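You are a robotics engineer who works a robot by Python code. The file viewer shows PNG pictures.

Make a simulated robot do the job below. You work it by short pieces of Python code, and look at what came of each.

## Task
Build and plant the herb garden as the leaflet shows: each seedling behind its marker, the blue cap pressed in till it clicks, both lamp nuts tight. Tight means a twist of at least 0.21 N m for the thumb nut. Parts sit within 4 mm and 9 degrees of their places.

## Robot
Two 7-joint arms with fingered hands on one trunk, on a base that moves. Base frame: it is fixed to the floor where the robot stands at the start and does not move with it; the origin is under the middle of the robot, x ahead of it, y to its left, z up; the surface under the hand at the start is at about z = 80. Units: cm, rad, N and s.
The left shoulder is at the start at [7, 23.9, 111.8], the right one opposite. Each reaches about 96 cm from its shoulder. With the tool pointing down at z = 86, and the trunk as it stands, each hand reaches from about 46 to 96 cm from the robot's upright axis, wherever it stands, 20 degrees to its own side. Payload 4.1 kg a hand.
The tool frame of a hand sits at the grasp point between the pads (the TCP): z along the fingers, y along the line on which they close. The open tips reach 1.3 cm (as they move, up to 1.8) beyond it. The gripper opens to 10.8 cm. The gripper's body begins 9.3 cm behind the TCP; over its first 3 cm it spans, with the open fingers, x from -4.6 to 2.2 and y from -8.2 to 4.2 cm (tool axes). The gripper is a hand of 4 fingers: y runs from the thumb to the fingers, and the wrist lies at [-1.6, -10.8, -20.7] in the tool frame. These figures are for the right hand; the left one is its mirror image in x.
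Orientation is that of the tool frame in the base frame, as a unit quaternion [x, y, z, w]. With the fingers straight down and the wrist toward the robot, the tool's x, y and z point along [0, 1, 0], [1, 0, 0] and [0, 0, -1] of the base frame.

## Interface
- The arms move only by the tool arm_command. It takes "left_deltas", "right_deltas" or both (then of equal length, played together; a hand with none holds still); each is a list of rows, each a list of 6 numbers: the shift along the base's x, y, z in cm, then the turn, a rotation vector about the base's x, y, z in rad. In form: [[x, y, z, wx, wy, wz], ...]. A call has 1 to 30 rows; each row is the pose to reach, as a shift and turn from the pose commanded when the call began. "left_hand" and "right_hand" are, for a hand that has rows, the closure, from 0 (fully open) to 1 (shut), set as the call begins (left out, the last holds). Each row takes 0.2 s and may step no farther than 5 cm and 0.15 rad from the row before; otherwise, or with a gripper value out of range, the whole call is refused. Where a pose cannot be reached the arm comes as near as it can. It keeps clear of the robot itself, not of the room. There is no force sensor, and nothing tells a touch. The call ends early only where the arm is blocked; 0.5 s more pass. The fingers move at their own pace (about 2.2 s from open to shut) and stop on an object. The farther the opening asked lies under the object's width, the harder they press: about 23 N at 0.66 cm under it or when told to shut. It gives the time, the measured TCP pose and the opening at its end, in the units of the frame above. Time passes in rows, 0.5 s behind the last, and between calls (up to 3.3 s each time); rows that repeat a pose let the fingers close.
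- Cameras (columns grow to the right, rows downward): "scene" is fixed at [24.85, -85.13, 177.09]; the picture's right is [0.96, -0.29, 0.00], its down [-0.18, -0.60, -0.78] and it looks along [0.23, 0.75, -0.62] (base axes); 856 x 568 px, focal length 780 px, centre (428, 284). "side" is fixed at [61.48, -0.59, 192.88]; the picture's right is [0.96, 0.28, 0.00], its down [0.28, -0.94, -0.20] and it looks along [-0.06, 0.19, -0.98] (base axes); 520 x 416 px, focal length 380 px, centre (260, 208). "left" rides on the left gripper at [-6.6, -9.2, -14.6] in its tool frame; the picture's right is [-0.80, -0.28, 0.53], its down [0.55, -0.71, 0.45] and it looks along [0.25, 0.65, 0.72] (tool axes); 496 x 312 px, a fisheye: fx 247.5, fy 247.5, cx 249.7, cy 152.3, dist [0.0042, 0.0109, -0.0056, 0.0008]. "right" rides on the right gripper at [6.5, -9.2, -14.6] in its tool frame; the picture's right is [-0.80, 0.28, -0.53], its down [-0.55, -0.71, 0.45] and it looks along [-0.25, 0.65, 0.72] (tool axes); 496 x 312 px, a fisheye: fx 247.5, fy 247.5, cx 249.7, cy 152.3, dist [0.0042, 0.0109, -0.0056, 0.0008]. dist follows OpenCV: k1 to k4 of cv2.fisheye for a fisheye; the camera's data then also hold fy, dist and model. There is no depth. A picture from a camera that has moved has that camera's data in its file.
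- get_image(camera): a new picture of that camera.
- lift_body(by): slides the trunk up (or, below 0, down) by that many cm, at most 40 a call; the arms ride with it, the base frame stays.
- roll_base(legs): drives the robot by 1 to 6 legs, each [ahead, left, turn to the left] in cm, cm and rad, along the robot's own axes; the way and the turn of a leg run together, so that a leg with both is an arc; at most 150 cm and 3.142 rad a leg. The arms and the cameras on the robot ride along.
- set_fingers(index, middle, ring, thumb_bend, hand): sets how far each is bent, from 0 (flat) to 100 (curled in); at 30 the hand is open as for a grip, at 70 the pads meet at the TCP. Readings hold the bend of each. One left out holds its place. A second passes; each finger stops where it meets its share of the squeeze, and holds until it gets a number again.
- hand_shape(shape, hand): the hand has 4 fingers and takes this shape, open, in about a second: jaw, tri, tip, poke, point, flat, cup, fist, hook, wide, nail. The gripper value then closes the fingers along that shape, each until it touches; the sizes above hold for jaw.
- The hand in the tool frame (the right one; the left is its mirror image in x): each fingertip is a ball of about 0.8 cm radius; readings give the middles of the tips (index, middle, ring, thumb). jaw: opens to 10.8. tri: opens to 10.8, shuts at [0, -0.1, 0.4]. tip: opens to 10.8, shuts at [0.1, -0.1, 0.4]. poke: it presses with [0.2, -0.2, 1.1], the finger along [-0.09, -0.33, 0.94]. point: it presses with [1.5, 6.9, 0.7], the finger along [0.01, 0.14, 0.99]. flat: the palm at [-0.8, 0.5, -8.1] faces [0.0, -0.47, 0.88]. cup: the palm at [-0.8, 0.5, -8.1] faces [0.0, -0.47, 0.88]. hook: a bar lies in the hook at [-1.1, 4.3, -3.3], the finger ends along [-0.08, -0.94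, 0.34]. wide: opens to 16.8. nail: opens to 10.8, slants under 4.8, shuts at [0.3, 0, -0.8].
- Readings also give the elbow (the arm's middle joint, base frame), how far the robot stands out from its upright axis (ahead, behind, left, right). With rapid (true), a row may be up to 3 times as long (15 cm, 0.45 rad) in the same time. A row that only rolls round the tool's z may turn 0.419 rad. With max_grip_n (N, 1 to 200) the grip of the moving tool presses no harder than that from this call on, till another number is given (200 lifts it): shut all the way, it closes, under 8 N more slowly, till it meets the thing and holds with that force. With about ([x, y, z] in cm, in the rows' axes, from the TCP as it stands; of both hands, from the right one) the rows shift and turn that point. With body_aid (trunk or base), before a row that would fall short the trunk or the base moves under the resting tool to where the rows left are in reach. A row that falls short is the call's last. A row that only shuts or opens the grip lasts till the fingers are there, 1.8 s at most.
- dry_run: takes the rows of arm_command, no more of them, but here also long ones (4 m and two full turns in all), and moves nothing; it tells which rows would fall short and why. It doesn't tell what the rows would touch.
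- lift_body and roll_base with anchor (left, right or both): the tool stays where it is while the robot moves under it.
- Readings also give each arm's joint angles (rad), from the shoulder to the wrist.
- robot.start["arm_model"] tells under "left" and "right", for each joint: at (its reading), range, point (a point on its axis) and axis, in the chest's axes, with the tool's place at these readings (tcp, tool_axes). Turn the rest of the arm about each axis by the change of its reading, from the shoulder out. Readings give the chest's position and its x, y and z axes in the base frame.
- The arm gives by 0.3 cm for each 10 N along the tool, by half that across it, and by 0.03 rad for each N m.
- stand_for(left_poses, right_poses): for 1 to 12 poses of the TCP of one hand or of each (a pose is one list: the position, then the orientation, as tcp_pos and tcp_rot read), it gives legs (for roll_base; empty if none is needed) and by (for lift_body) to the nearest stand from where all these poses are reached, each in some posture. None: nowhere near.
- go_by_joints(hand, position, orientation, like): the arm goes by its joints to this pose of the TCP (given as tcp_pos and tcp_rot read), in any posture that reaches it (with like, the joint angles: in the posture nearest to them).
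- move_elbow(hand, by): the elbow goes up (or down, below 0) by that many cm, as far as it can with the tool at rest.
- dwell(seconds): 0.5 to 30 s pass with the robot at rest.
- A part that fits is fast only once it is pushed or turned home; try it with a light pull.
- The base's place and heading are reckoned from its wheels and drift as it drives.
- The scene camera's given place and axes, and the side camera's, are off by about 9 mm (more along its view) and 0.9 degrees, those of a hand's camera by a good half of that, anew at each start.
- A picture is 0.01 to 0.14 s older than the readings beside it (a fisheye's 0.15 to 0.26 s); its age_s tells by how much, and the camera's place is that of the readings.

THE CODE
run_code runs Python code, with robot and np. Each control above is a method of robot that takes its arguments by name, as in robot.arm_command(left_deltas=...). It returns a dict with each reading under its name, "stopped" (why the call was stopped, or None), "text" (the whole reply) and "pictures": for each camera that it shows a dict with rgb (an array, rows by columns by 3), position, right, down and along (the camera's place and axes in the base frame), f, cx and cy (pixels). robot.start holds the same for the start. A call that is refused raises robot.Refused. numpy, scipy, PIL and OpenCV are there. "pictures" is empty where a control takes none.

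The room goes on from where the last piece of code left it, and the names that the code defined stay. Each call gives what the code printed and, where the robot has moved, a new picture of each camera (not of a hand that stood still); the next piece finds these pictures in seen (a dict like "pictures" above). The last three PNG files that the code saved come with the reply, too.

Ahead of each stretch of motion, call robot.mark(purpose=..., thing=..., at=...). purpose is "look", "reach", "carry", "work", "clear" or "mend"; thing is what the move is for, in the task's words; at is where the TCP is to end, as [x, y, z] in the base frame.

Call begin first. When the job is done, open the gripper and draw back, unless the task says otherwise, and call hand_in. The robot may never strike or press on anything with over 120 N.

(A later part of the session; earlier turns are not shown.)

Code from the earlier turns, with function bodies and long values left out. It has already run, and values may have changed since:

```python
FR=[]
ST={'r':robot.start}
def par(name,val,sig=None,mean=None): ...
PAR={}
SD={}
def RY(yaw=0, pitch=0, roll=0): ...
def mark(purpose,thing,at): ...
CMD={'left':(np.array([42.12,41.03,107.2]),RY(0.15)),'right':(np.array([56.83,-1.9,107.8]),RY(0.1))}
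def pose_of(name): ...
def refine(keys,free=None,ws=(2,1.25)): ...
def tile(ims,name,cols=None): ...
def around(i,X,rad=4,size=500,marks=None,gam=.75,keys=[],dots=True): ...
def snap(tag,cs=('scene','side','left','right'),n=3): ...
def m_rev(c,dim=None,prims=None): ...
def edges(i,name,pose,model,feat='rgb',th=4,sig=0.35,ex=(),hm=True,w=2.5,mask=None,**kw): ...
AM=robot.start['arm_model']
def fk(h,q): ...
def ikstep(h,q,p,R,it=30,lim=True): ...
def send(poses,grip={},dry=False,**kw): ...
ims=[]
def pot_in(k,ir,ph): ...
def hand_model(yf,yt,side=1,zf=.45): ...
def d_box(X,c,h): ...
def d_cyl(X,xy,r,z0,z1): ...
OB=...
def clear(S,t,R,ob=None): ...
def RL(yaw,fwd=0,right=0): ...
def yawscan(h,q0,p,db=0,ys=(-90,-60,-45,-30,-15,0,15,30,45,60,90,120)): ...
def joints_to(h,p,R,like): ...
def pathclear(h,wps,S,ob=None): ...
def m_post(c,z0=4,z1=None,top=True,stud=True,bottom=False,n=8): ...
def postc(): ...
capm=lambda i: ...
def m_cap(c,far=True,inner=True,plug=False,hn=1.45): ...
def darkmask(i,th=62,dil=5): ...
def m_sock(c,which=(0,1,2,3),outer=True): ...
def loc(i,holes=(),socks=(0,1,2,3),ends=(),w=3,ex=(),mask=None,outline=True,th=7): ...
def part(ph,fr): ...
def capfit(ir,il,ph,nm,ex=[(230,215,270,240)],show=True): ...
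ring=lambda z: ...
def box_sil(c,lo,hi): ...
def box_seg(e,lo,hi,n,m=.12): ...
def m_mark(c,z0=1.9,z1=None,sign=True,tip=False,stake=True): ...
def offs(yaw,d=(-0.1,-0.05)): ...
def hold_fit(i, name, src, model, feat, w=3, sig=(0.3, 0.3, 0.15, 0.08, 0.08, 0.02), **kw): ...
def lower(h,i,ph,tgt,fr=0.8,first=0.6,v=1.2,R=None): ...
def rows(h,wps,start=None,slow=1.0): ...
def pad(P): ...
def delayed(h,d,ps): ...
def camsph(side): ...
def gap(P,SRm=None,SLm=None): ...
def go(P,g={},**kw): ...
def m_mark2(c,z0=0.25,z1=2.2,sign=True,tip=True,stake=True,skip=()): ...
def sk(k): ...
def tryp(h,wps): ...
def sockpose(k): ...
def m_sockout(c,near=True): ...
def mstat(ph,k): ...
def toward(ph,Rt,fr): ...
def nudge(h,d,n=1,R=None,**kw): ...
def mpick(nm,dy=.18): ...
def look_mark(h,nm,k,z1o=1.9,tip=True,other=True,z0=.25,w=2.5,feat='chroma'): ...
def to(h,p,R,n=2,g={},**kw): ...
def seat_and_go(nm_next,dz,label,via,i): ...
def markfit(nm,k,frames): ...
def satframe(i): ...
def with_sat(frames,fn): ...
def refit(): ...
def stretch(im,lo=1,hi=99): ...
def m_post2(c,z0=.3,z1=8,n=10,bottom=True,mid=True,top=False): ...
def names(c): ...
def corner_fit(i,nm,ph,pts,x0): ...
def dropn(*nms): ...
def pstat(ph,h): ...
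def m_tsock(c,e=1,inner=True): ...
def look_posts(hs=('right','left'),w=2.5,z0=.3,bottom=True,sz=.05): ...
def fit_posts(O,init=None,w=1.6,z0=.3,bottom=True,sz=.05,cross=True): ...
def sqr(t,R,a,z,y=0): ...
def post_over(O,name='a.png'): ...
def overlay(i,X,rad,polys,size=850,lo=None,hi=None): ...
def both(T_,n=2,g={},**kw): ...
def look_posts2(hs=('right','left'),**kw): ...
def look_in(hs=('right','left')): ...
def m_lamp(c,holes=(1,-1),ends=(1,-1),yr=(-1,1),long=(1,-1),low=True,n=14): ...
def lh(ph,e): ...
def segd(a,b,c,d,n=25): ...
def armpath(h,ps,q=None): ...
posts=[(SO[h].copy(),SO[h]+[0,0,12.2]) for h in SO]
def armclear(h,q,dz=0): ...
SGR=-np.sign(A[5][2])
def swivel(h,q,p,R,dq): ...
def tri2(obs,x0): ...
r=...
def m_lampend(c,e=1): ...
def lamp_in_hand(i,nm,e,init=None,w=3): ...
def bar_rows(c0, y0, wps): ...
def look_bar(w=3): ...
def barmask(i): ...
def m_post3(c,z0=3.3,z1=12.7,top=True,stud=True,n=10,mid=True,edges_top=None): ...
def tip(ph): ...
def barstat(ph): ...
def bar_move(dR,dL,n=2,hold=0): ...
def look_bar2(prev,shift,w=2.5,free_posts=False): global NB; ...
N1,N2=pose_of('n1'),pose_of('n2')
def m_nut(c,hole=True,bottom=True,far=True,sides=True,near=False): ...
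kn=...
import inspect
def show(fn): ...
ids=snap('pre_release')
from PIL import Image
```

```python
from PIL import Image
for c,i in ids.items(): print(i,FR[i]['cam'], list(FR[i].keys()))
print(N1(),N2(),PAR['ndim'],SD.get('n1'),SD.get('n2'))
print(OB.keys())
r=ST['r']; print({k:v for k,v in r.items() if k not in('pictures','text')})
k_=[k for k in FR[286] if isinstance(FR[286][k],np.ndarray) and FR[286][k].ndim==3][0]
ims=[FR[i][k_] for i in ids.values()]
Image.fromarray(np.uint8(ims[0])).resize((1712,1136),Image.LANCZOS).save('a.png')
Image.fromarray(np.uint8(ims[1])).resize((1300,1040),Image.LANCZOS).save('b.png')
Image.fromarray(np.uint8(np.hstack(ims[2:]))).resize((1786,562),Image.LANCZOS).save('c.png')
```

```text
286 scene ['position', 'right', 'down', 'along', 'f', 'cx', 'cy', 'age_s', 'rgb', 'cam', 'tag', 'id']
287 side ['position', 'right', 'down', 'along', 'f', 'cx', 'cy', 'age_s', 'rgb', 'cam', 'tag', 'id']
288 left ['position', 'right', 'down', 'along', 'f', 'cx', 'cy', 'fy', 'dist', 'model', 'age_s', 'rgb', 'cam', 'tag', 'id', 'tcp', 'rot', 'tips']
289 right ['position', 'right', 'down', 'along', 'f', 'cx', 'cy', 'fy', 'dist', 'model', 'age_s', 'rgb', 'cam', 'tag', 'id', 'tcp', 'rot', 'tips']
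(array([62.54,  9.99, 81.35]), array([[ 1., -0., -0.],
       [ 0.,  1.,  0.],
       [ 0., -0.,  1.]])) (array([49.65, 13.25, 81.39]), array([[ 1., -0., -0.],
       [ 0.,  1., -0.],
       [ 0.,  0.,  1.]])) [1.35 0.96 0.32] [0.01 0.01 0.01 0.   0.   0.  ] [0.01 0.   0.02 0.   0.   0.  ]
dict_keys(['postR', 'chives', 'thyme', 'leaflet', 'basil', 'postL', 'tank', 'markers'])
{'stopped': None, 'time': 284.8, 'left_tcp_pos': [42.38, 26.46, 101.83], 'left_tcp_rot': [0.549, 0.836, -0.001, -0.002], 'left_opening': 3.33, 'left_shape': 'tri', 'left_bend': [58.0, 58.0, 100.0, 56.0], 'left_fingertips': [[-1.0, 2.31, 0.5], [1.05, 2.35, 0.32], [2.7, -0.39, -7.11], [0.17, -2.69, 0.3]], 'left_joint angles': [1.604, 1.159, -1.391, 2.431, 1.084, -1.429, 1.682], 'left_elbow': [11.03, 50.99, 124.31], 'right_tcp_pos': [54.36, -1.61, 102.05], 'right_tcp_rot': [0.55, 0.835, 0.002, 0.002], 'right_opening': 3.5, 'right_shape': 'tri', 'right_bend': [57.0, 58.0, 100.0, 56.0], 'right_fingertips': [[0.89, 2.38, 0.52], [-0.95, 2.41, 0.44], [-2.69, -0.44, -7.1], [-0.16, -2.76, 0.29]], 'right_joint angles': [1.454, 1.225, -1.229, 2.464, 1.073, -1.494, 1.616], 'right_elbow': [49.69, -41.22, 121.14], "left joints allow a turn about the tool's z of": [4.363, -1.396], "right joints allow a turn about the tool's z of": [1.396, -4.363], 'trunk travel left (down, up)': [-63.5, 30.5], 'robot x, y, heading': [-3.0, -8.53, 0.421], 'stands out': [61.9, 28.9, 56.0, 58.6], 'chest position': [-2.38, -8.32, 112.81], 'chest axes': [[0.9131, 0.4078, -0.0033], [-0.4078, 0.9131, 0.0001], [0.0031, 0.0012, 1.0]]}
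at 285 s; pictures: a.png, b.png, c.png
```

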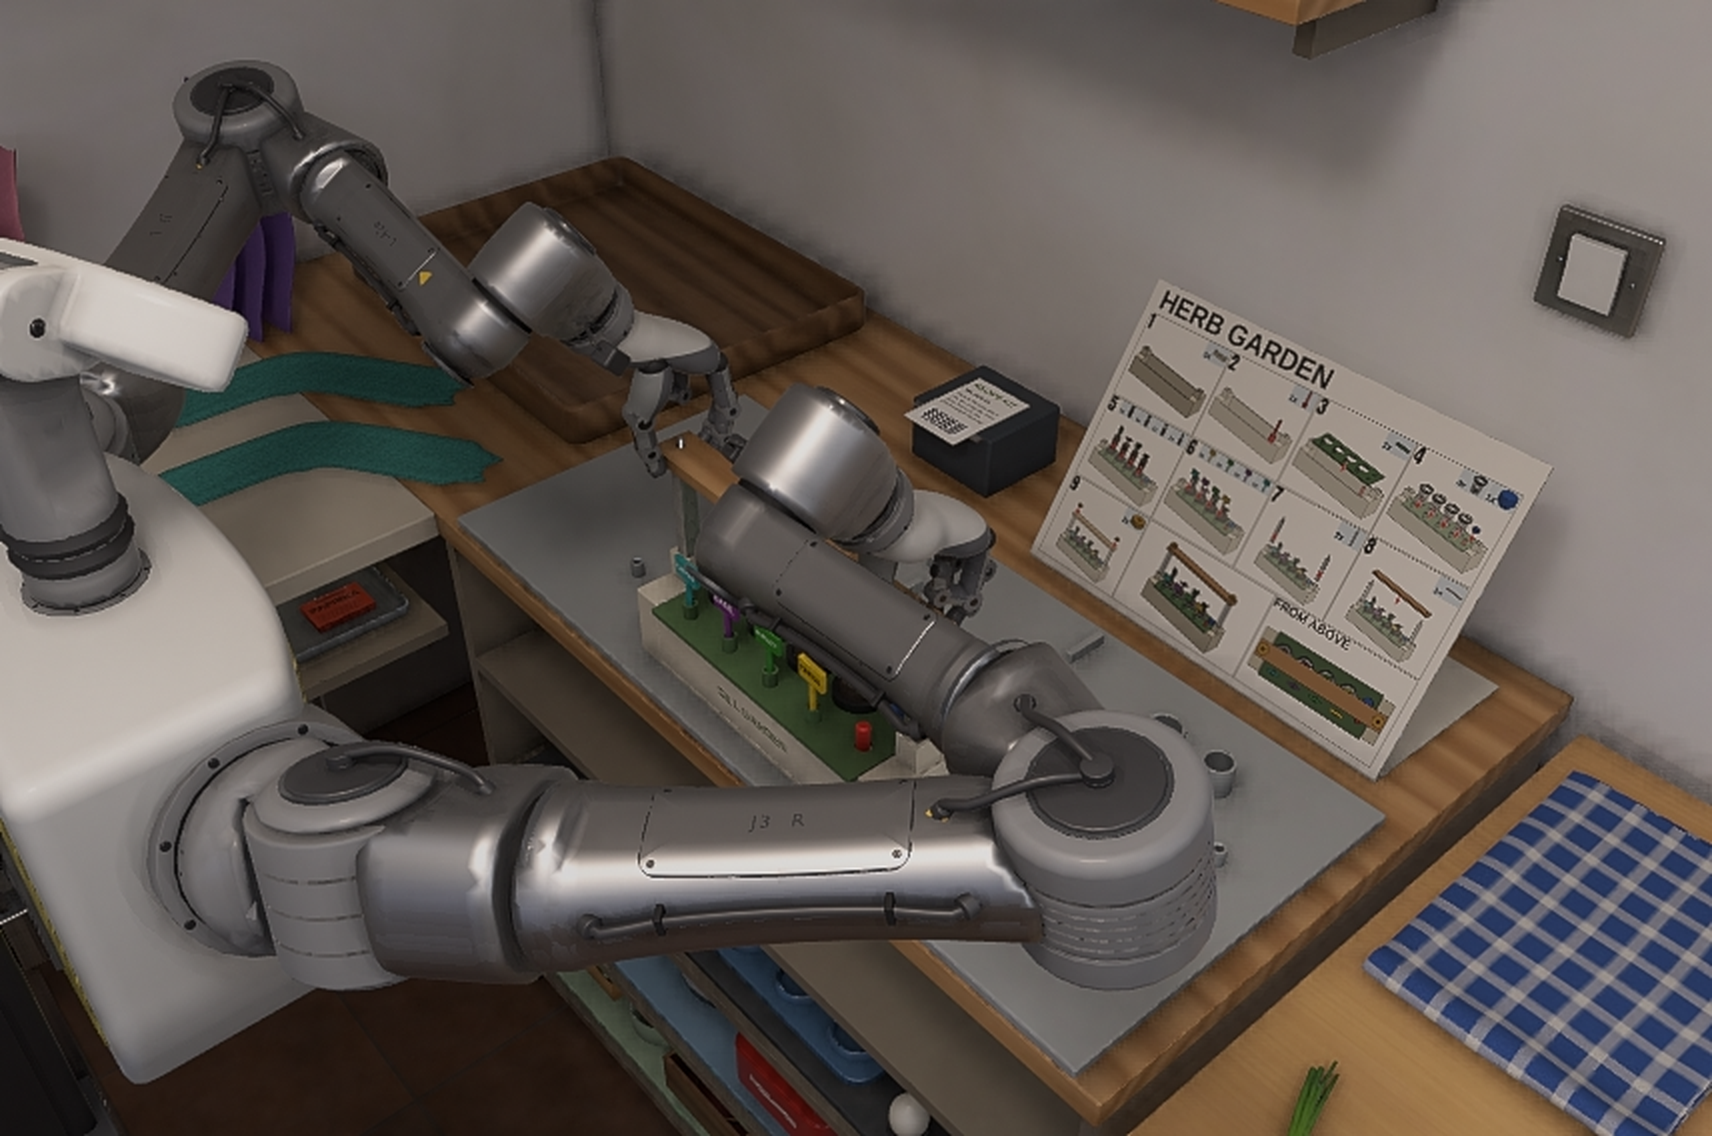

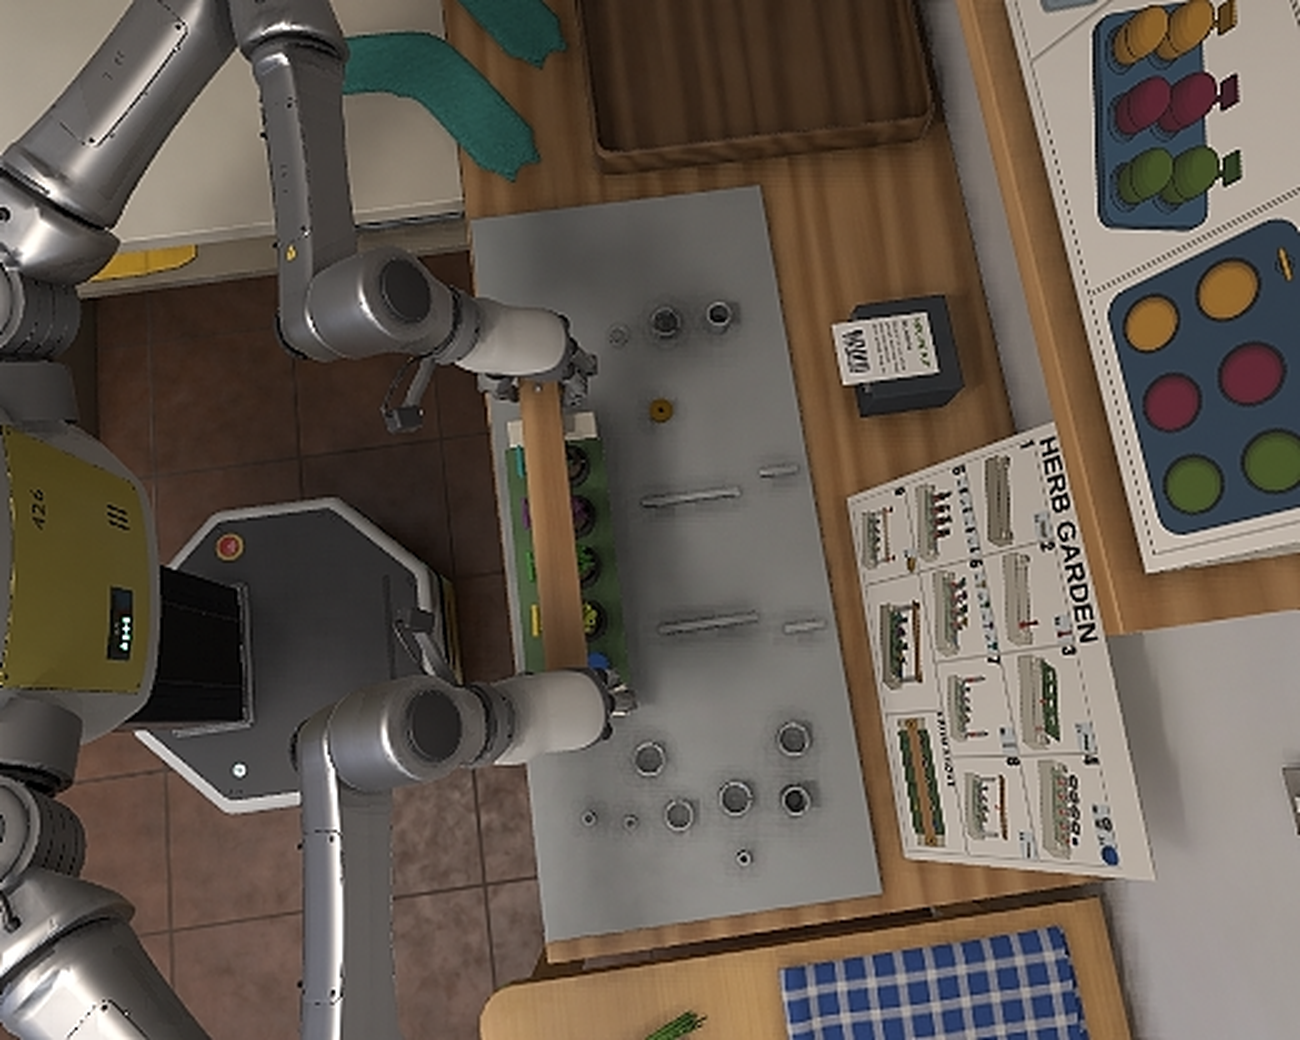

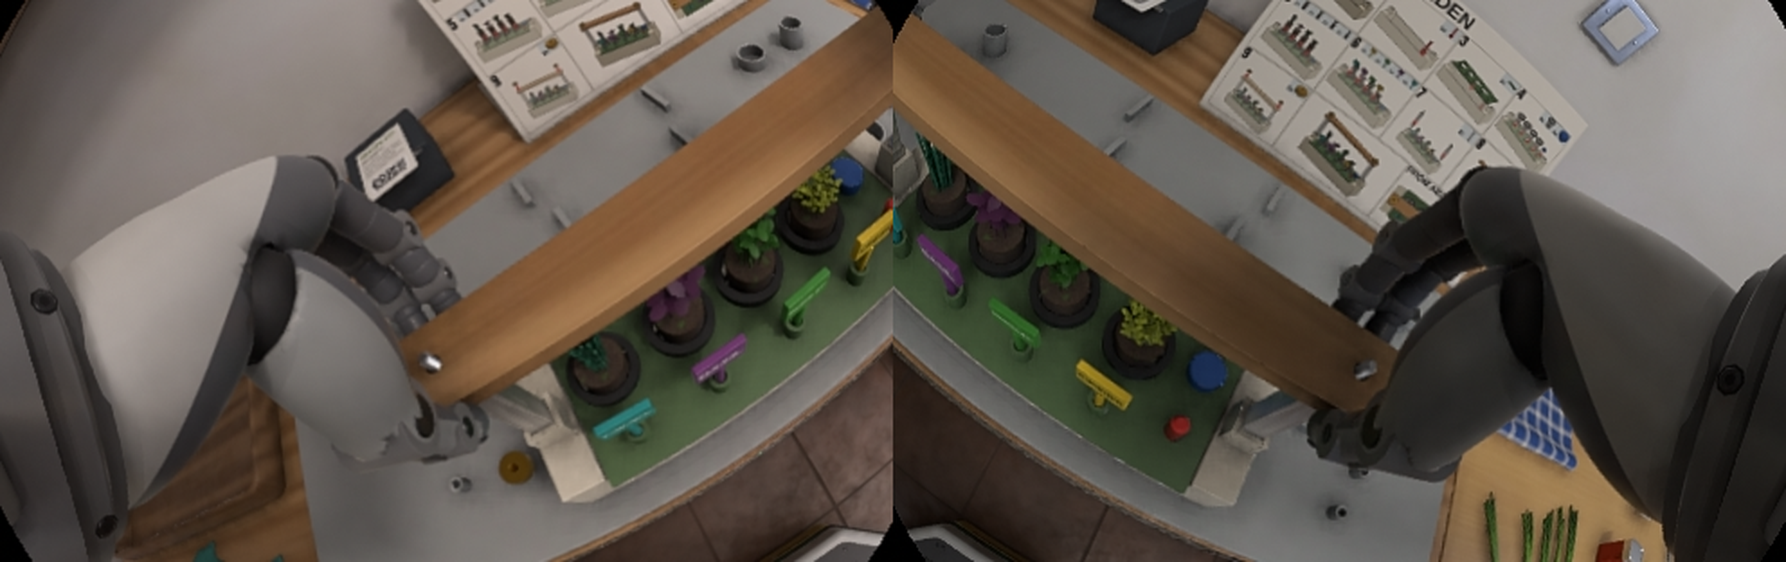

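```python
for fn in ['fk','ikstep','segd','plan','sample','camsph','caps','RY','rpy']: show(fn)
tt=[(FR[i]['cam'],i,np.array(FR[i]['tips'])) for i in range(len(FR)) if FR[i].get('tips') is not None]
seen_=set()
for c,i,t in tt:
    if t[2,2]<-5:
        key=(c,round(t[0,1]-t[3,1],0))
        if key in seen_: continue
        seen_.add(key)
for c in('left','right'):
    L=sorted([(round(float(t[0,1]-t[3,1]-1.6),2),i,t[[0,1,3]].round(2).tolist()) for cc,i,t in tt if cc==c and t[2,2]<-5])
    last=-9
    for o,i,t in L:
        if o-last>.25: print(c,o,i,t); last=o
```

```text
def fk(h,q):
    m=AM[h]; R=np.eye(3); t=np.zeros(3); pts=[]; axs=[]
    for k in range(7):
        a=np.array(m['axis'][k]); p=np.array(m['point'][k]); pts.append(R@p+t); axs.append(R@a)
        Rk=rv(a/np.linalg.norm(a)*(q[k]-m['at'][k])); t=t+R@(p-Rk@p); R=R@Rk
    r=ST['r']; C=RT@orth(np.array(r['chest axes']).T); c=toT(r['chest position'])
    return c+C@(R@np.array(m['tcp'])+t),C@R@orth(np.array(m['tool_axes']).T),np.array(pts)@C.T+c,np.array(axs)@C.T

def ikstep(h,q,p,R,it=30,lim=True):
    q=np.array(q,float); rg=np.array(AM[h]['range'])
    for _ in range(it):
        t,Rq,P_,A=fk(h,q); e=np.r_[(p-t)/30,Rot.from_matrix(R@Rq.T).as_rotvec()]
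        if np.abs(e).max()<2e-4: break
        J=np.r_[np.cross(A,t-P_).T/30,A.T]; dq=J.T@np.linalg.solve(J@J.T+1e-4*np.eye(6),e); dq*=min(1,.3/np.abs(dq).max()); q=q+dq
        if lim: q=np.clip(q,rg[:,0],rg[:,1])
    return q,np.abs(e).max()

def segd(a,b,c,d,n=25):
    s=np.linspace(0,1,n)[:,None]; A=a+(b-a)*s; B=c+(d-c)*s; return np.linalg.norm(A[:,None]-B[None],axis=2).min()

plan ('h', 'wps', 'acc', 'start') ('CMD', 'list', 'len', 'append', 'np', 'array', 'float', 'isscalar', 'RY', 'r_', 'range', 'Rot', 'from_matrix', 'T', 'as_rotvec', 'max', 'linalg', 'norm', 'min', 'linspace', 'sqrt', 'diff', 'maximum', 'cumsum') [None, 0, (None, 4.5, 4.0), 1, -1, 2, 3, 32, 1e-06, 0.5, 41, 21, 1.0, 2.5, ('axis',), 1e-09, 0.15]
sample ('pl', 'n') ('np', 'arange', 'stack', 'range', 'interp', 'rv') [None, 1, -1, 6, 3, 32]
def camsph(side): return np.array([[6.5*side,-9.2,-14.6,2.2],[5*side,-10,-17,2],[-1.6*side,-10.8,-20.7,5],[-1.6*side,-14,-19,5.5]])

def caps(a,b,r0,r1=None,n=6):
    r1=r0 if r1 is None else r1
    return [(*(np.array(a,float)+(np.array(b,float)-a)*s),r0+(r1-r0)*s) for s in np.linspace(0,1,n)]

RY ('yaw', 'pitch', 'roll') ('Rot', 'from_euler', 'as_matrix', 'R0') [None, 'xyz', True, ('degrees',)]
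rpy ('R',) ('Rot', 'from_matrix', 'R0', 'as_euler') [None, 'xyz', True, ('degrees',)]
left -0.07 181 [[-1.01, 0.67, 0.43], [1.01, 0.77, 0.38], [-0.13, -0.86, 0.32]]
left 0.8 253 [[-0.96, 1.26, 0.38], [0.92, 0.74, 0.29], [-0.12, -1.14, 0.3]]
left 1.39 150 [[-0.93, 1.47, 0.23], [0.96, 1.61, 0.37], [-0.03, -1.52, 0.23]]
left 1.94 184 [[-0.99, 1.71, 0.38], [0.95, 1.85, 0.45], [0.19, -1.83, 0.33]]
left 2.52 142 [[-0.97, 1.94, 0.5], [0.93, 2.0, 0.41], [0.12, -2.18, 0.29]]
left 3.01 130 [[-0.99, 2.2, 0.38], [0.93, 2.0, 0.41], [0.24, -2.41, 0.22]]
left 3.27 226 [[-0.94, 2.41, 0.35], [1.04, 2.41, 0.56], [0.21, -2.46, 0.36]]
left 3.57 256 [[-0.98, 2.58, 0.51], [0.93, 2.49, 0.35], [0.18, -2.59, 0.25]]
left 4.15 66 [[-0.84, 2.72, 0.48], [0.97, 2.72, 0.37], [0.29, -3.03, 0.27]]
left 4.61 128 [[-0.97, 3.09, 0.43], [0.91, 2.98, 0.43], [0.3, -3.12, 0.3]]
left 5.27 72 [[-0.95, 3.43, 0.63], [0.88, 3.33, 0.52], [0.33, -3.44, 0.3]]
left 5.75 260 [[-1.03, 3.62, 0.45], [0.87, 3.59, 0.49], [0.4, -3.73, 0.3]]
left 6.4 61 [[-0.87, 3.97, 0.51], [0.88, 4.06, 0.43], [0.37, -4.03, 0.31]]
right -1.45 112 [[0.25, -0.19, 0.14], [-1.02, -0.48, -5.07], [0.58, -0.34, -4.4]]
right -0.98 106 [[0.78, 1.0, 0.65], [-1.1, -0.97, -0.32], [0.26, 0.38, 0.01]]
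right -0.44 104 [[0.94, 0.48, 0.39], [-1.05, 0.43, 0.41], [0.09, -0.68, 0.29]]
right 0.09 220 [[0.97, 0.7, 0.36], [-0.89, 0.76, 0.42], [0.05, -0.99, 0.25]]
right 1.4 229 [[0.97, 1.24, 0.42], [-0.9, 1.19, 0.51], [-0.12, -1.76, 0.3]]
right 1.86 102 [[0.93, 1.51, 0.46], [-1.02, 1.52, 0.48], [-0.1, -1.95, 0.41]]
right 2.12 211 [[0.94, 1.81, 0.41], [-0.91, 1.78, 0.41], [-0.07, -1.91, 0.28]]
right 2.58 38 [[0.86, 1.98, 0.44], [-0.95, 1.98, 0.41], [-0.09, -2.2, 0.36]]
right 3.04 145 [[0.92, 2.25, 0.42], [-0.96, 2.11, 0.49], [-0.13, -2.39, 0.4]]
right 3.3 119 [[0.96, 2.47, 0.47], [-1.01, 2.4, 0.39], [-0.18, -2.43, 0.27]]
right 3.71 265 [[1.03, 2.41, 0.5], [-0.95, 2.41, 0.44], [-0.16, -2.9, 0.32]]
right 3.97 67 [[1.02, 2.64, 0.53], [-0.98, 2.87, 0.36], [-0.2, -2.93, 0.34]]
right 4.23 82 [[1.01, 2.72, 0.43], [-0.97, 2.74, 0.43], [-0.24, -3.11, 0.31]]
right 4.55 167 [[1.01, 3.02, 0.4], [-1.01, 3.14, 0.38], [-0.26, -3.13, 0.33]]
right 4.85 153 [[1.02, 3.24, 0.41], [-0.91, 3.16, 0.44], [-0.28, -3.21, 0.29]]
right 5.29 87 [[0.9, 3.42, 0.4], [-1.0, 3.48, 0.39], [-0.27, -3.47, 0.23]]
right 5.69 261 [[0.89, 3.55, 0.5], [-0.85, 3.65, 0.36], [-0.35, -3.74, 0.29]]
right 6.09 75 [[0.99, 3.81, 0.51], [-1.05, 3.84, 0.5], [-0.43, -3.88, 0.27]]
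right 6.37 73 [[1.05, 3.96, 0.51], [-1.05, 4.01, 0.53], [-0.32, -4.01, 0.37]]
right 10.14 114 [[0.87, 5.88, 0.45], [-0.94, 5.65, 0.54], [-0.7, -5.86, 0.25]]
at 285 s; pictures: none, as the robot has not moved
```

```python
def gpts():
    P=[]
    for u in np.arange(-25.4,9.1,.8):
        for n in (47.1,49.2,51.3):
            for z in (101.3,102.6): P.append((n+(u+8)*.012,u,z))
    for a,b in posts:
        for z in np.arange(89,103.4,.7):
            for dn in(-.8,.8):
                for du in (-.8,.8): P.append((a[0]+dn,a[1]+du,z))
    for u in np.arange(-19,5,1.):
        for n in (48,53): P.append((n,u,96.4))
        P.append((45.5,u,94.3))
    for u in np.arange(-25.6,9.1,.8):
        for n in (43.3,55.2):
            for z in (82,85,89.5): P.append((n,u,z))
    for n in np.arange(43.3,55.3,.8):
        for u in (-25.6,9.):
            for z in (82,84,86,88,89.5,91): P.append((n,u,z))
    return np.array(P)
GP=gpts()
def pseg(P,a,b):
    d=b-a; s=np.clip((P-a)@d/(d@d),0,1); return np.linalg.norm(P-a-s[:,None]*d,axis=1).min()
def armcaps(h,q,dz=0):
    t,Rt,J,A=fk(h,q); J=J+[0,0,dz]; ax=A[5]*(1 if h=='left' else SGR); f0=J[4]+(J[5]-J[4])*.3
    return [(J[1],J[3],6.5),(J[3],f0,5),(f0+ax*3,J[5]+ax*6,5.3),(J[5],J[5]+ax*7.5,4.8),(J[6]-A[6]*4.5,J[6]+A[6]*4.5,5.3)]
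def armc(h,q,P=None): return np.round([pseg(GP if P is None else P,a,b)-r for a,b,r in armcaps(h,q)],1)
def handc(h,p,R,op=4.5,P=None):
    S=hand_model(op/2+.8,-op/2-.8,1 if h=='right' else -1); X=p+S[:,:3]@R.T
    D=np.linalg.norm(X[:,None]-(GP if P is None else P)[None],axis=2).min(1)-S[:,3]; return round(float(D.min()),1)
qn={h:np.array(ST['r'][h+'_joint angles']) for h in('left','right')}
for h in qn:
    t,Rt,J,A=fk(h,qn[h]); print(h,t,'\n',J,'\n',A, AM[h]['range'])
def scan(h,p,ys,via=None):
    for y in ys:
        ps=rows(h,[(np.array([*CMD[h][0][:2],110.]),0,4,0),(np.array([p[0],p[1],110.]),y,4,0),(np.array(p,float),y,4,0)])
        qs=armpath(h,ps); q=qs[-1]; t=fk(h,q)[0]
        print(h,y,'err %.2f'%np.linalg.norm(t-p),'q',q.round(2),'arm',armc(h,q),'hand',handc(h,np.array(p,float),RY(y)),'elbow',fk(h,q)[2][3].round(0))
scan('right',(62.54,9.99,82.5),(45,60,75,90,105,120,135))
scan('left',(62.54,9.99,82.5),(-30,-45,-60,-75,-90))
scan('left',(49.65,13.25,82.5),(30,15,0,-15,-30,-45,-60,-90))
```

```text
left [ 49.2    6.77 102.08] 
 [[  1.03   9.72 112.88]
 [  3.2   16.41 115.03]
 [ 10.69  24.65 117.86]
 [ 30.5   41.75 124.46]
 [ 33.49  31.24 123.03]
 [ 38.38   8.38 122.79]
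 [ 41.7    8.37 118.39]] 
 [[ 0.   -0.95 -0.3 ]
 [-0.03 -0.3   0.95]
 [-0.65 -0.72 -0.25]
 [ 0.17  0.18 -0.97]
 [ 0.01  0.98  0.18]
 [-0.79  0.12 -0.6 ]
 [-0.6   0.    0.8 ]] [[-1.15192, 2.96706], [-0.40143, 2.56563], [-2.56563, 2.56563], [0.03491, 2.51327], [-2.86234, 2.86234], [-2.00713, 2.00713], [-3.00197, 3.00197]]
right [ 48.82 -23.76 102.22] 
 [[  1.07 -23.42 112.81]
 [  3.23 -30.2  114.63]
 [ 10.11 -39.21 116.56]
 [ 28.63 -58.26 121.25]
 [ 32.02 -47.78 120.82]
 [ 37.77 -25.21 122.81]
 [ 41.13 -25.27 118.45]] 
 [[ 0.   -0.96  0.29]
 [-0.12 -0.29 -0.95]
 [ 0.6  -0.78  0.17]
 [-0.16  0.09  0.98]
 [ 0.03  1.   -0.09]
 [ 0.79  0.03  0.61]
 [ 0.61 -0.01 -0.79]] [[-1.15192, 2.96706], [-0.40143, 2.56563], [-2.56563, 2.56563], [0.03491, 2.51327], [-2.86234, 2.86234], [-2.00713, 2.00713], [-3.00197, 3.00197]]
right 45 err 0.00 q [ 1.38  0.3  -1.43  1.41  0.96 -0.88  0.79] arm [ 1.9 -3.5 -5.3 -4.5 -0.3] hand -1.2 elbow [ 41. -29. 107.]
right 60 err 0.01 q [ 1.37  0.3  -1.36  1.35  1.19 -0.82  0.36] arm [ 1.9 -3.1 -5.1 -4.4  2.1] hand 0.4 elbow [ 41. -29. 107.]
right 75 err 0.01 q [ 1.36  0.27 -1.28  1.24  1.45 -0.86 -0.13] arm [ 1.4 -2.9 -3.5 -1.7  4.1] hand 0.5 elbow [ 41. -28. 107.]
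right 90 err 0.01 q [ 1.37  0.2  -1.17  1.05  1.67 -1.   -0.59] arm [ 1.  -2.5 -2.1  2.4  5.3] hand 1.5 elbow [ 41. -26. 106.]
right 105 err 0.00 q [ 1.42  0.08 -1.07  0.76  1.8  -1.21 -1.03] arm [ 2.1 -1.8 -0.8  6.5  6.3] hand 4.0 elbow [ 40. -21. 107.]
right 120 err 1.35 q [ 1.47 -0.11 -0.75  0.39  1.58 -1.48 -1.43] arm [ 4.6 -1.6 -0.5  8.9  6.1] hand 4.6 elbow [ 38. -14. 108.]
right 135 err 3.91 q [ 1.5  -0.14 -0.75  0.31  1.59 -1.62 -1.67] arm [ 5.5 -1.3 -0.1  8.6  4.8] hand 3.7 elbow [ 37. -13. 109.]
left -30 err 0.00 q [ 1.19  1.02 -1.44  1.87  0.9  -0.77  0.86] arm [29.6 15.7  1.   1.3  2.6] hand -0.8 elbow [ 32.  42. 111.]
left -45 err 0.00 q [ 1.21  1.03 -1.41  1.82  1.18 -0.68  0.41] arm [29.6 16.5  2.   1.8  3.7] hand 2.4 elbow [ 32.  42. 111.]
left -60 err 0.00 q [ 1.22  1.01 -1.35  1.73  1.54 -0.71 -0.11] arm [29.  16.7  2.8  2.2  4.8] hand 5.2 elbow [ 32.  41. 111.]
left -75 err 0.01 q [ 1.2   0.95 -1.25  1.6   1.81 -0.86 -0.58] arm [27.4 16.4  4.8  4.2  5.8] hand 5.6 elbow [ 33.  40. 110.]
left -90 err 0.01 q [ 1.2   0.88 -1.17  1.44  1.96 -1.07 -0.94] arm [25.1 15.4  7.2  6.8  6.7] hand 5.0 elbow [ 35.  38. 109.]
left 30 err 0.00 q [ 1.32  1.03 -1.7   2.33  0.68 -1.58  2.26] arm [29.3 14.7  7.8  3.1  0. ] hand 1.2 elbow [ 33.  41. 114.]
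left 15 err 0.00 q [ 1.24  1.1  -1.65  2.34  0.55 -1.43  1.99] arm [31.6 17.7  8.3  4.3  0.9] hand 2.0 elbow [ 30.  44. 113.]
left 0 err 0.00 q [ 1.15  1.17 -1.58  2.34  0.49 -1.24  1.71] arm [33.6 20.4  9.   5.5  1.9] hand 1.9 elbow [ 28.  46. 112.]
left -15 err 0.00 q [ 1.09  1.22 -1.51  2.32  0.51 -1.03  1.42] arm [35.  22.6  9.8  6.8  2.9] hand 1.0 elbow [ 26.  48. 111.]
left -30 err 0.00 q [ 1.05  1.26 -1.45  2.28  0.63 -0.84  1.09] arm [35.9 24.  10.4  7.9  3.8] hand 0.3 elbow [ 24.  49. 112.]
left -45 err 0.00 q [ 1.06  1.28 -1.42  2.24  0.87 -0.68  0.69] arm [36.2 24.6 10.   8.9  4.4] hand -0.3 elbow [ 24.  49. 112.]
left -60 err 0.00 q [ 1.11  1.28 -1.41  2.19  1.23 -0.61  0.2 ] arm [36.  24.5  9.   9.3  4.8] hand -0.6 elbow [ 25.  49. 113.]
left -90 err 0.00 q [ 1.13  1.2  -1.26  1.99  1.89 -0.85 -0.74] arm [34.3 22.4  6.9  6.9  4.7] hand -0.5 elbow [ 27.  47. 113.]
at 285 s; pictures: none, as the robot has not moved
```

```python
def scan2(h,p,y0,ys):
    ps=rows(h,[(np.array([*CMD[h][0][:2],108.]),0,4,0),(np.array(p,float),y0,4,0)])
    q0=armpath(h,ps)[-1]
    for side in (sorted([y for y in ys if y>=y0]),sorted([y for y in ys if y<y0])[::-1]):
        q=q0
        for y in side:
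            q,e=ikstep(h,q,np.array(p,float),RY(y),it=80); J=fk(h,q)[2]
            print(h,y,'e %.3f'%e,'q',q.round(2),'arm',armc(h,q),'elbow',J[3].round(0),'wrist',J[5].round(0))
scan2('left',(48.96,-23.78,104.),-45,range(-150,46,15))
print(); scan2('left',(49.34,7.37,104.),0,range(-165,91,15))
print(); scan2('right',(48.96,-23.78,104.),0,range(-90,166,15))
```

```text
left -45 e 0.000 q [ 1.75  0.52 -1.34  1.94  1.2  -1.13  1.14] arm [18.4 17.1 15.7 16.1  8.8] elbow [ 40.  19. 124.] wrist [ 42. -15. 125.]
left -30 e 0.000 q [ 1.79  0.48 -1.37  1.95  1.15 -1.28  1.44] arm [18.5 17.7 16.3 16.7  8.9] elbow [ 40.  17. 125.] wrist [ 40. -17. 125.]
left -15 e 0.000 q [ 1.83  0.43 -1.38  1.93  1.16 -1.43  1.69] arm [18.7 18.4 17.  17.4  9. ] elbow [ 40.  15. 126.] wrist [ 39. -19. 125.]
left 0 e 0.000 q [ 1.87  0.36 -1.39  1.88  1.22 -1.58  1.92] arm [19.  19.  17.7 18.2  9. ] elbow [ 40.  12. 127.] wrist [ 38. -22. 125.]
left 15 e 0.000 q [ 1.9   0.3  -1.39  1.8   1.3  -1.72  2.13] arm [19.3 19.3 18.1 18.6  9.1] elbow [ 39.   9. 127.] wrist [ 38. -25. 125.]
left 30 e 0.000 q [ 1.93  0.23 -1.38  1.69  1.41 -1.84  2.33] arm [19.5 19.5 18.2 18.6  9. ] elbow [ 38.   7. 127.] wrist [ 39. -28. 125.]
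left 45 e 0.000 q [ 1.94  0.16 -1.37  1.57  1.52 -1.94  2.51] arm [19.5 19.4 18.2 18.6  9. ] elbow [ 38.   4. 127.] wrist [ 40. -30. 125.]
left -60 e 0.000 q [ 1.73  0.55 -1.31  1.91  1.33 -1.01  0.8 ] arm [18.5 16.7 15.6 16.   8.8] elbow [ 40.  20. 124.] wrist [ 45. -14. 125.]
left -75 e 0.000 q [ 1.71  0.55 -1.27  1.84  1.54 -0.94  0.41] arm [18.1 16.4 16.  16.5  8.8] elbow [ 41.  21. 123.] wrist [ 48. -13. 125.]
left -90 e 0.000 q [ 1.69  0.52 -1.21  1.73  1.76 -0.99 -0.01] arm [16.8 15.6 16.3 17.3  8.8] elbow [ 41.  20. 122.] wrist [ 51. -13. 125.]
left -105 e 0.000 q [ 1.66  0.46 -1.13  1.6   1.94 -1.12 -0.38] arm [14.7 14.5 16.2 17.4  8.8] elbow [ 41.  18. 121.] wrist [ 53. -14. 125.]
left -120 e 0.000 q [ 1.65  0.38 -1.06  1.44  2.06 -1.29 -0.7 ] arm [12.7 13.4 16.3 17.8  8.9] elbow [ 41.  16. 120.] wrist [ 56. -15. 125.]
left -135 e 0.000 q [ 1.66  0.3  -1.01  1.28  2.13 -1.49 -0.99] arm [11.5 12.9 16.5 18.3  9. ] elbow [ 41.  12. 119.] wrist [ 58. -17. 125.]
left -150 e 0.000 q [ 1.69  0.21 -0.98  1.11  2.16 -1.68 -1.25] arm [11.5 13.  16.7 18.7  9. ] elbow [ 41.   9. 119.] wrist [ 59. -20. 125.]

left 0 e 0.000 q [ 1.64  1.19 -1.37  2.42  1.14 -1.43  1.66] arm [34.4 24.9 17.6 18.1  9. ] elbow [ 30.  42. 126.] wrist [ 39.   9. 125.]
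left 15 e 0.000 q [ 1.68  1.11 -1.39  2.41  1.19 -1.6   1.92] arm [33.  23.6 17.9 18.4  9. ] elbow [ 32.  40. 126.] wrist [ 38.   6. 125.]
left 30 e 0.000 q [ 1.72  1.03 -1.4   2.36  1.29 -1.76  2.18] arm [31.6 22.3 18.  18.4  9. ] elbow [ 33.  37. 127.] wrist [ 39.   3. 125.]
left 45 e 0.000 q [ 1.75  0.96 -1.4   2.3   1.42 -1.88  2.42] arm [30.2 21.4 17.8 18.1  9. ] elbow [ 35.  35. 128.] wrist [ 41.   1. 125.]
left 60 e 0.000 q [ 1.77  0.9  -1.41  2.21  1.57 -1.97  2.66] arm [28.9 20.6 17.6 17.7  8.9] elbow [ 36.  32. 128.] wrist [ 43.  -1. 125.]
left 75 e 0.000 q [ 1.82  0.85 -1.44  2.11  1.72 -2.01  2.88] arm [28.4 20.5 17.4 17.4  8.8] elbow [ 36.  30. 129.] wrist [ 45.  -3. 125.]
left 90 e 0.005 q [ 2.07  0.79 -1.75  2.    1.95 -1.79  3.  ] arm [31.7 23.7 17.  17.2  8.8] elbow [ 34.  26. 136.] wrist [ 48.  -3. 125.]
left -15 e 0.000 q [ 1.6   1.25 -1.34  2.41  1.16 -1.24  1.37] arm [35.5 26.3 17.4 17.9  9. ] elbow [ 28.  44. 125.] wrist [ 39.  12. 125.]
left -30 e 0.000 q [ 1.57  1.3  -1.33  2.38  1.25 -1.06  1.05] arm [36.3 27.4 17.4 17.9  9. ] elbow [ 26.  45. 125.] wrist [ 41.  14. 125.]
left -45 e 0.000 q [ 1.57  1.33 -1.31  2.32  1.43 -0.93  0.68] arm [36.7 28.2 17.7 18.2  9. ] elbow [ 26.  46. 125.] wrist [ 43.  16. 125.]
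left -60 e 0.000 q [ 1.57  1.32 -1.29  2.24  1.69 -0.87  0.26] arm [36.7 28.4 18.2 18.6  9. ] elbow [ 26.  46. 125.] wrist [ 45.  18. 125.]
left -75 e 0.000 q [ 1.55  1.29 -1.24  2.13  1.95 -0.93 -0.16] arm [36.1 27.9 18.9 19.1  9.1] elbow [ 27.  45. 125.] wrist [ 48.  18. 125.]
left -90 e 0.000 q [ 1.53  1.23 -1.17  2.01  2.14 -1.06 -0.51] arm [34.9 26.9 19.6 19.1  9. ] elbow [ 28.  44. 124.] wrist [ 51.  18. 125.]
left -105 e 0.000 q [ 1.51  1.16 -1.12  1.9   2.26 -1.23 -0.8 ] arm [33.4 25.5 20.  18.9  9. ] elbow [ 30.  42. 123.] wrist [ 54.  17. 125.]
left -120 e 0.000 q [ 1.5   1.08 -1.09  1.79  2.33 -1.4  -1.04] arm [31.4 23.9 20.2 18.8  9. ] elbow [ 32.  40. 122.] wrist [ 56.  16. 125.]
left -135 e 0.000 q [ 1.51  1.   -1.07  1.7   2.37 -1.58 -1.24] arm [29.3 22.3 20.2 18.8  9. ] elbow [ 34.  38. 121.] wrist [ 58.  14. 125.]
left -150 e 0.000 q [ 1.52  0.93 -1.06  1.63  2.38 -1.75 -1.43] arm [27.2 20.7 19.9 18.8  9. ] elbow [ 36.  36. 121.] wrist [ 60.  11. 125.]
left -165 e 0.000 q [ 1.53  0.86 -1.05  1.59  2.37 -1.9  -1.62] arm [25.2 19.3 19.3 19.   9.1] elbow [ 37.  34. 120.] wrist [ 60.   9. 125.]

right 0 e 0.000 q [ 1.49  1.24 -1.2   2.44  1.14 -1.49  1.58] arm [33.  23.9 17.6 18.1  9. ] elbow [ 28. -58. 122.] wrist [ 38. -25. 125.]
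right 15 e 0.000 q [ 1.45  1.3  -1.17  2.43  1.17 -1.3   1.29] arm [34.3 25.4 17.4 17.9  9. ] elbow [ 26. -60. 122.] wrist [ 39. -28. 125.]
right 30 e 0.000 q [ 1.42  1.35 -1.15  2.39  1.28 -1.12  0.96] arm [35.2 26.6 17.5 18.   9. ] elbow [ 25. -61. 122.] wrist [ 40. -31. 125.]
right 45 e 0.000 q [ 1.42  1.37 -1.13  2.33  1.47 -1.    0.6 ] arm [35.6 27.3 17.7 18.2  9. ] elbow [ 24. -62. 122.] wrist [ 42. -33. 125.]
right 60 e 0.000 q [ 1.42  1.36 -1.11  2.24  1.72 -0.96  0.2 ] arm [35.5 27.4 18.3 18.7  9. ] elbow [ 24. -61. 122.] wrist [ 45. -34. 125.]
right 75 e 0.000 q [ 1.41  1.32 -1.06  2.14  1.95 -1.02 -0.19] arm [34.8 26.9 18.9 19.1  9. ] elbow [ 25. -61. 122.] wrist [ 48. -35. 125.]
right 90 e 0.000 q [ 1.4   1.26 -1.02  2.02  2.12 -1.15 -0.52] arm [33.6 25.8 19.5 19.1  9. ] elbow [ 27. -60. 121.] wrist [ 51. -35. 125.]
right 105 e 0.000 q [ 1.4   1.19 -0.99  1.91  2.23 -1.31 -0.79] arm [31.9 24.4 19.9 19.   8.9] elbow [ 29. -58. 120.] wrist [ 53. -34. 125.]
right 120 e 0.000 q [ 1.41  1.11 -0.97  1.81  2.3  -1.48 -1.02] arm [29.9 22.8 20.1 18.8  8.9] elbow [ 31. -56. 119.] wrist [ 56. -32. 125.]
right 135 e 0.000 q [ 1.42  1.03 -0.96  1.72  2.34 -1.66 -1.22] arm [27.8 21.2 20.  18.8  9. ] elbow [ 33. -54. 119.] wrist [ 58. -30. 125.]
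right 150 e 0.000 q [ 1.44  0.96 -0.95  1.66  2.35 -1.82 -1.41] arm [25.7 19.7 19.4 18.8  9. ] elbow [ 35. -51. 119.] wrist [ 59. -28. 125.]
right 165 e 0.000 q [ 1.46  0.89 -0.95  1.62  2.35 -1.97 -1.59] arm [23.6 18.2 18.7 19.   9. ] elbow [ 36. -49. 118.] wrist [ 60. -25. 125.]
right -15 e 0.000 q [ 1.54  1.16 -1.23  2.43  1.17 -1.68  1.85] arm [31.5 22.3 17.8 18.3  9.1] elbow [ 31. -56. 123.] wrist [ 38. -23. 125.]
right -30 e 0.000 q [ 1.58  1.08 -1.25  2.4   1.25 -1.84  2.11] arm [29.8 20.9 17.9 18.3  9. ] elbow [ 33. -54. 123.] wrist [ 39. -20. 125.]
right -45 e 0.000 q [ 1.62  1.01 -1.26  2.34  1.37 -1.98  2.37] arm [28.1 19.8 17.8 18.1  9. ] elbow [ 34. -51. 124.] wrist [ 40. -17. 125.]
right -60 e 0.000 q [ 1.72  0.97 -1.36  2.26  1.54 -2.01  2.63] arm [28.  20.  17.6 17.7  8.9] elbow [ 35. -49. 126.] wrist [ 42. -15. 125.]
right -75 e 0.000 q [ 1.8   0.92 -1.44  2.16  1.7  -2.01  2.86] arm [28.1 20.5 17.4 17.4  8.8] elbow [ 35. -47. 129.] wrist [ 45. -14. 125.]
right -90 e 0.006 q [ 2.02  0.87 -1.7   2.05  1.91 -1.85  3.  ] arm [30.7 23.  17.  17.2  8.8] elbow [ 34. -43. 135.] wrist [ 47. -13. 125.]
at 285 s; pictures: none, as the robot has not moved
```

```python
def chk(h,ps,op=4.8,skip=0):
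    qs=armpath(h,ps); A_=np.array([armc(h,q) for q in qs]); H_=[handc(h,p,R,op) for p,R in ps]
    print(h,len(ps),'rows; arm min',A_.min(0),'hand',H_[skip:], 'q end',qs[-1].round(2))
pL,RL_=CMD['left']; pR,RR_=CMD['right']
wL=[(pL+[0,0,5.5],RL_,3.0,1.5),(np.array([61.5,12.,106.]),-55,4.5,5),(np.array([62.54,9.99,86.5]),-72,4.0,0)]
wR=[(pR+[0,0,5.5],RR_,3.0,1.5),(np.array([50.5,-42.5,107.]),105,4.5,0)]
PLn=delayed('left',3,rows('left',wL)); PRn=delayed('right',3,rows('right',wR))
chk('left',PLn,5.0); chk('right',PRn,5.4)
P=pad({'left':PLn,'right':PRn}); print(gap(P)); print(send(P,dry=True)['text'][:300])
# will the right camera see the stud past its own fingers?
p,R=PRn[-1]; c=p+R@np.array([6.5,-9.2,-14.6]); S=hand_model(3.5,-3.5,1); X=p+S[:,:3]@R.T; s=np.array([48.96,-23.78,103.3])
print('ray clearance',min(pseg(X[k:k+1],c+(s-c)*.12,s)-S[k,3] for k in range(len(S)-7)))
```

```text
left 21 rows; arm min [28.6 17.6  6.   5.6  6.7] hand [0.2, 0.2, 0.2, 0.3, 0.7, 2.6, 3.1, 2.7, 2.8, 3.1, 3.9, 5.4, 7.2, 8.5, 9.2, 9.5, 8.3, 6.9, 6.7, 6.4, 6.3] q end [ 1.27  1.   -1.28  1.65  1.82 -0.85 -0.47]
right 22 rows; arm min [32.3 22.2 15.6 16.1  6.7] hand [0.6, 0.6, 0.6, 0.7, 1.1, 2.9, 3.4, 3.4, 3.4, 3.3, 3.5, 3.8, 4.5, 5.3, 6.2, 7.2, 8.4, 9.6, 10.8, 11.7, 12.2, 12.5] q end [ 1.33  1.4  -0.92  1.61  2.36 -1.63 -1.16]
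[12.4 12.4 12.4 12.4 12.4 12.6 14.8 18.1 22.9 28.2 31.2 33.  34.8 36.5 37.9 39.3 40.7 42.2 43.8 45.1 45.8 46.1]
every row is in reach
left fingertips at the last pose, as now bent (base frame): [[53.7, 32.2, 85.9], [55.3, 33.4, 86.0], [54.6, 36.6, 93.5], [51.3, 36.7, 86.1]]
right fingertips at the last pose, as now bent (base frame): [[61.2, -16.8, 106.6], [62.5, -15.6, 106.7], [65.8, -16.9, 114.2], [65.2, -2
ray clearance -0.3853284494386504
at 285 s; pictures: scene, side
```

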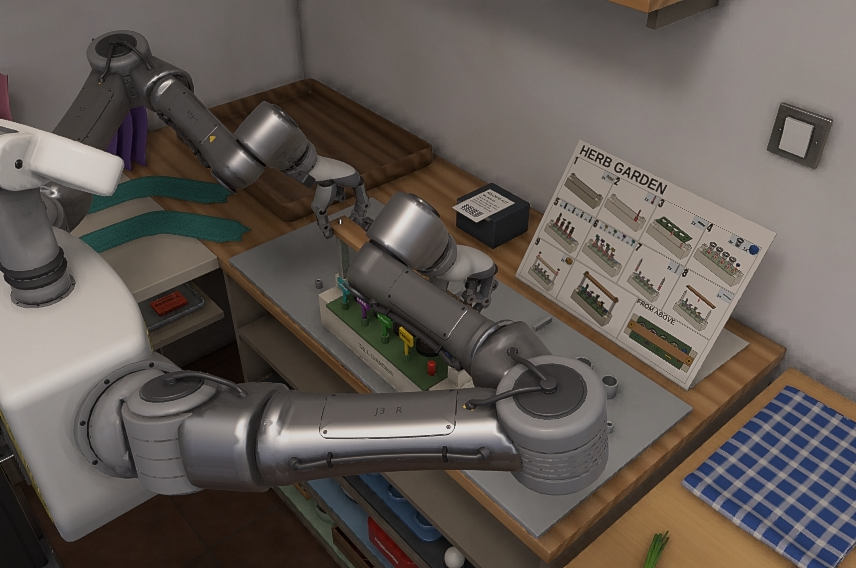

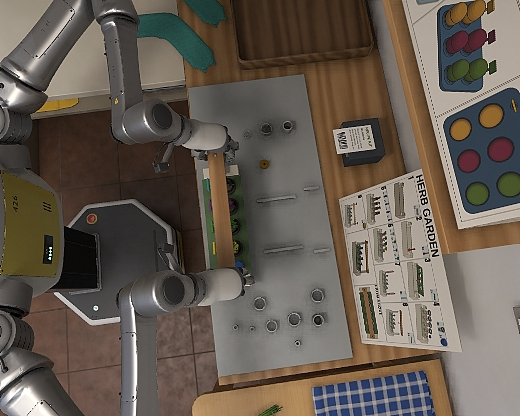

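```python
def rayc(p,y,s=np.array([48.96,-23.78,103.3])):
    R=RY(y); c=p+R@np.array([6.5,-9.2,-14.6]); S=hand_model(3.5,-3.5,1); X=p+S[:,:3]@R.T
    return round(min(pseg(X[k:k+1],c+(s-c)*.12,s)-S[k,3] for k in range(len(S)-7)),1), round(float(np.linalg.norm(s-c)),1)
for p in ([50.5,-40,106.5],[53,-39,106.5],[55,-38,106.5]):
    print(p,[(y,rayc(np.array(p),y)) for y in (75,90,105)])
```

```text
[50.5, -40, 106.5] [(75, (np.float64(3.7), 30.3)), (90, (np.float64(1.6), 31.4)), (105, (np.float64(-0.5), 32.2))]
[53, -39, 106.5] [(75, (np.float64(4.6), 29.0)), (90, (np.float64(2.8), 30.3)), (105, (np.float64(0.7), 31.3))]
[55, -38, 106.5] [(75, (np.float64(4.8), 28.0)), (90, (np.float64(3.9), 29.4)), (105, (np.float64(1.8), 30.6))]
at 285 s; pictures: none, as the robot has not moved
```

```python
wR=[(pR+[0,0,5.0],RR_,3.0,1.5),(np.array([53.,-40.5,106.5]),90,4.5,0)]
PRn=delayed('right',3,rows('right',wR)); chk('right',PRn,5.4)
mark('reach','first thumb nut (left hand); both hands let go of the lamp bar',np.array([62.54,9.99,86.5]))
go({'left':PLn,'right':PRn},{'left':1-5.0/10.8,'right':1-5.2/10.8},max_grip_n=9)
ids=snap('over_n1')
iL,iR=ids['left'],ids['right']
tile([around(iL,N1()[0]+[0,0,.5],3,600),around(iR,np.array([48.96,-23.78,102.8]),4,600),around(ids['scene'],np.array([49,-8,98]),22,600)],'a.png',3)
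```

```text
right 20 rows; arm min [32.3 22.2 15.6 16.1  6.7] hand [0.6, 0.6, 0.6, 0.7, 1.0, 2.7, 2.9, 2.9, 3.2, 3.2, 3.5, 4.0, 4.8, 5.7, 6.6, 7.6, 8.7, 9.7, 10.3, 10.6] q end [ 1.33  1.4  -0.95  1.66  2.29 -1.44 -0.93]
21 rows
left at [62.38  9.84 86.41] rpy [  0.     0.   -72.16] err [-0.16 -0.15 -0.09] [-0.    0.   -0.16] open 4.97 bend [51.0, 51.0, 95.0, 51.0] t 290.5
right at [ 52.88 -40.5  106.62] rpy [ 0.18 -0.27 90.01] err [-0.12  0.    0.12] [0.27 0.18 0.01] open 5.22 bend [51.0, 51.0, 95.0, 50.0] t 290.5
over_n1 {'scene': 290, 'side': 291, 'left': 292, 'right': 293}
at 290 s; pictures: scene, right, left, side, a.png
```

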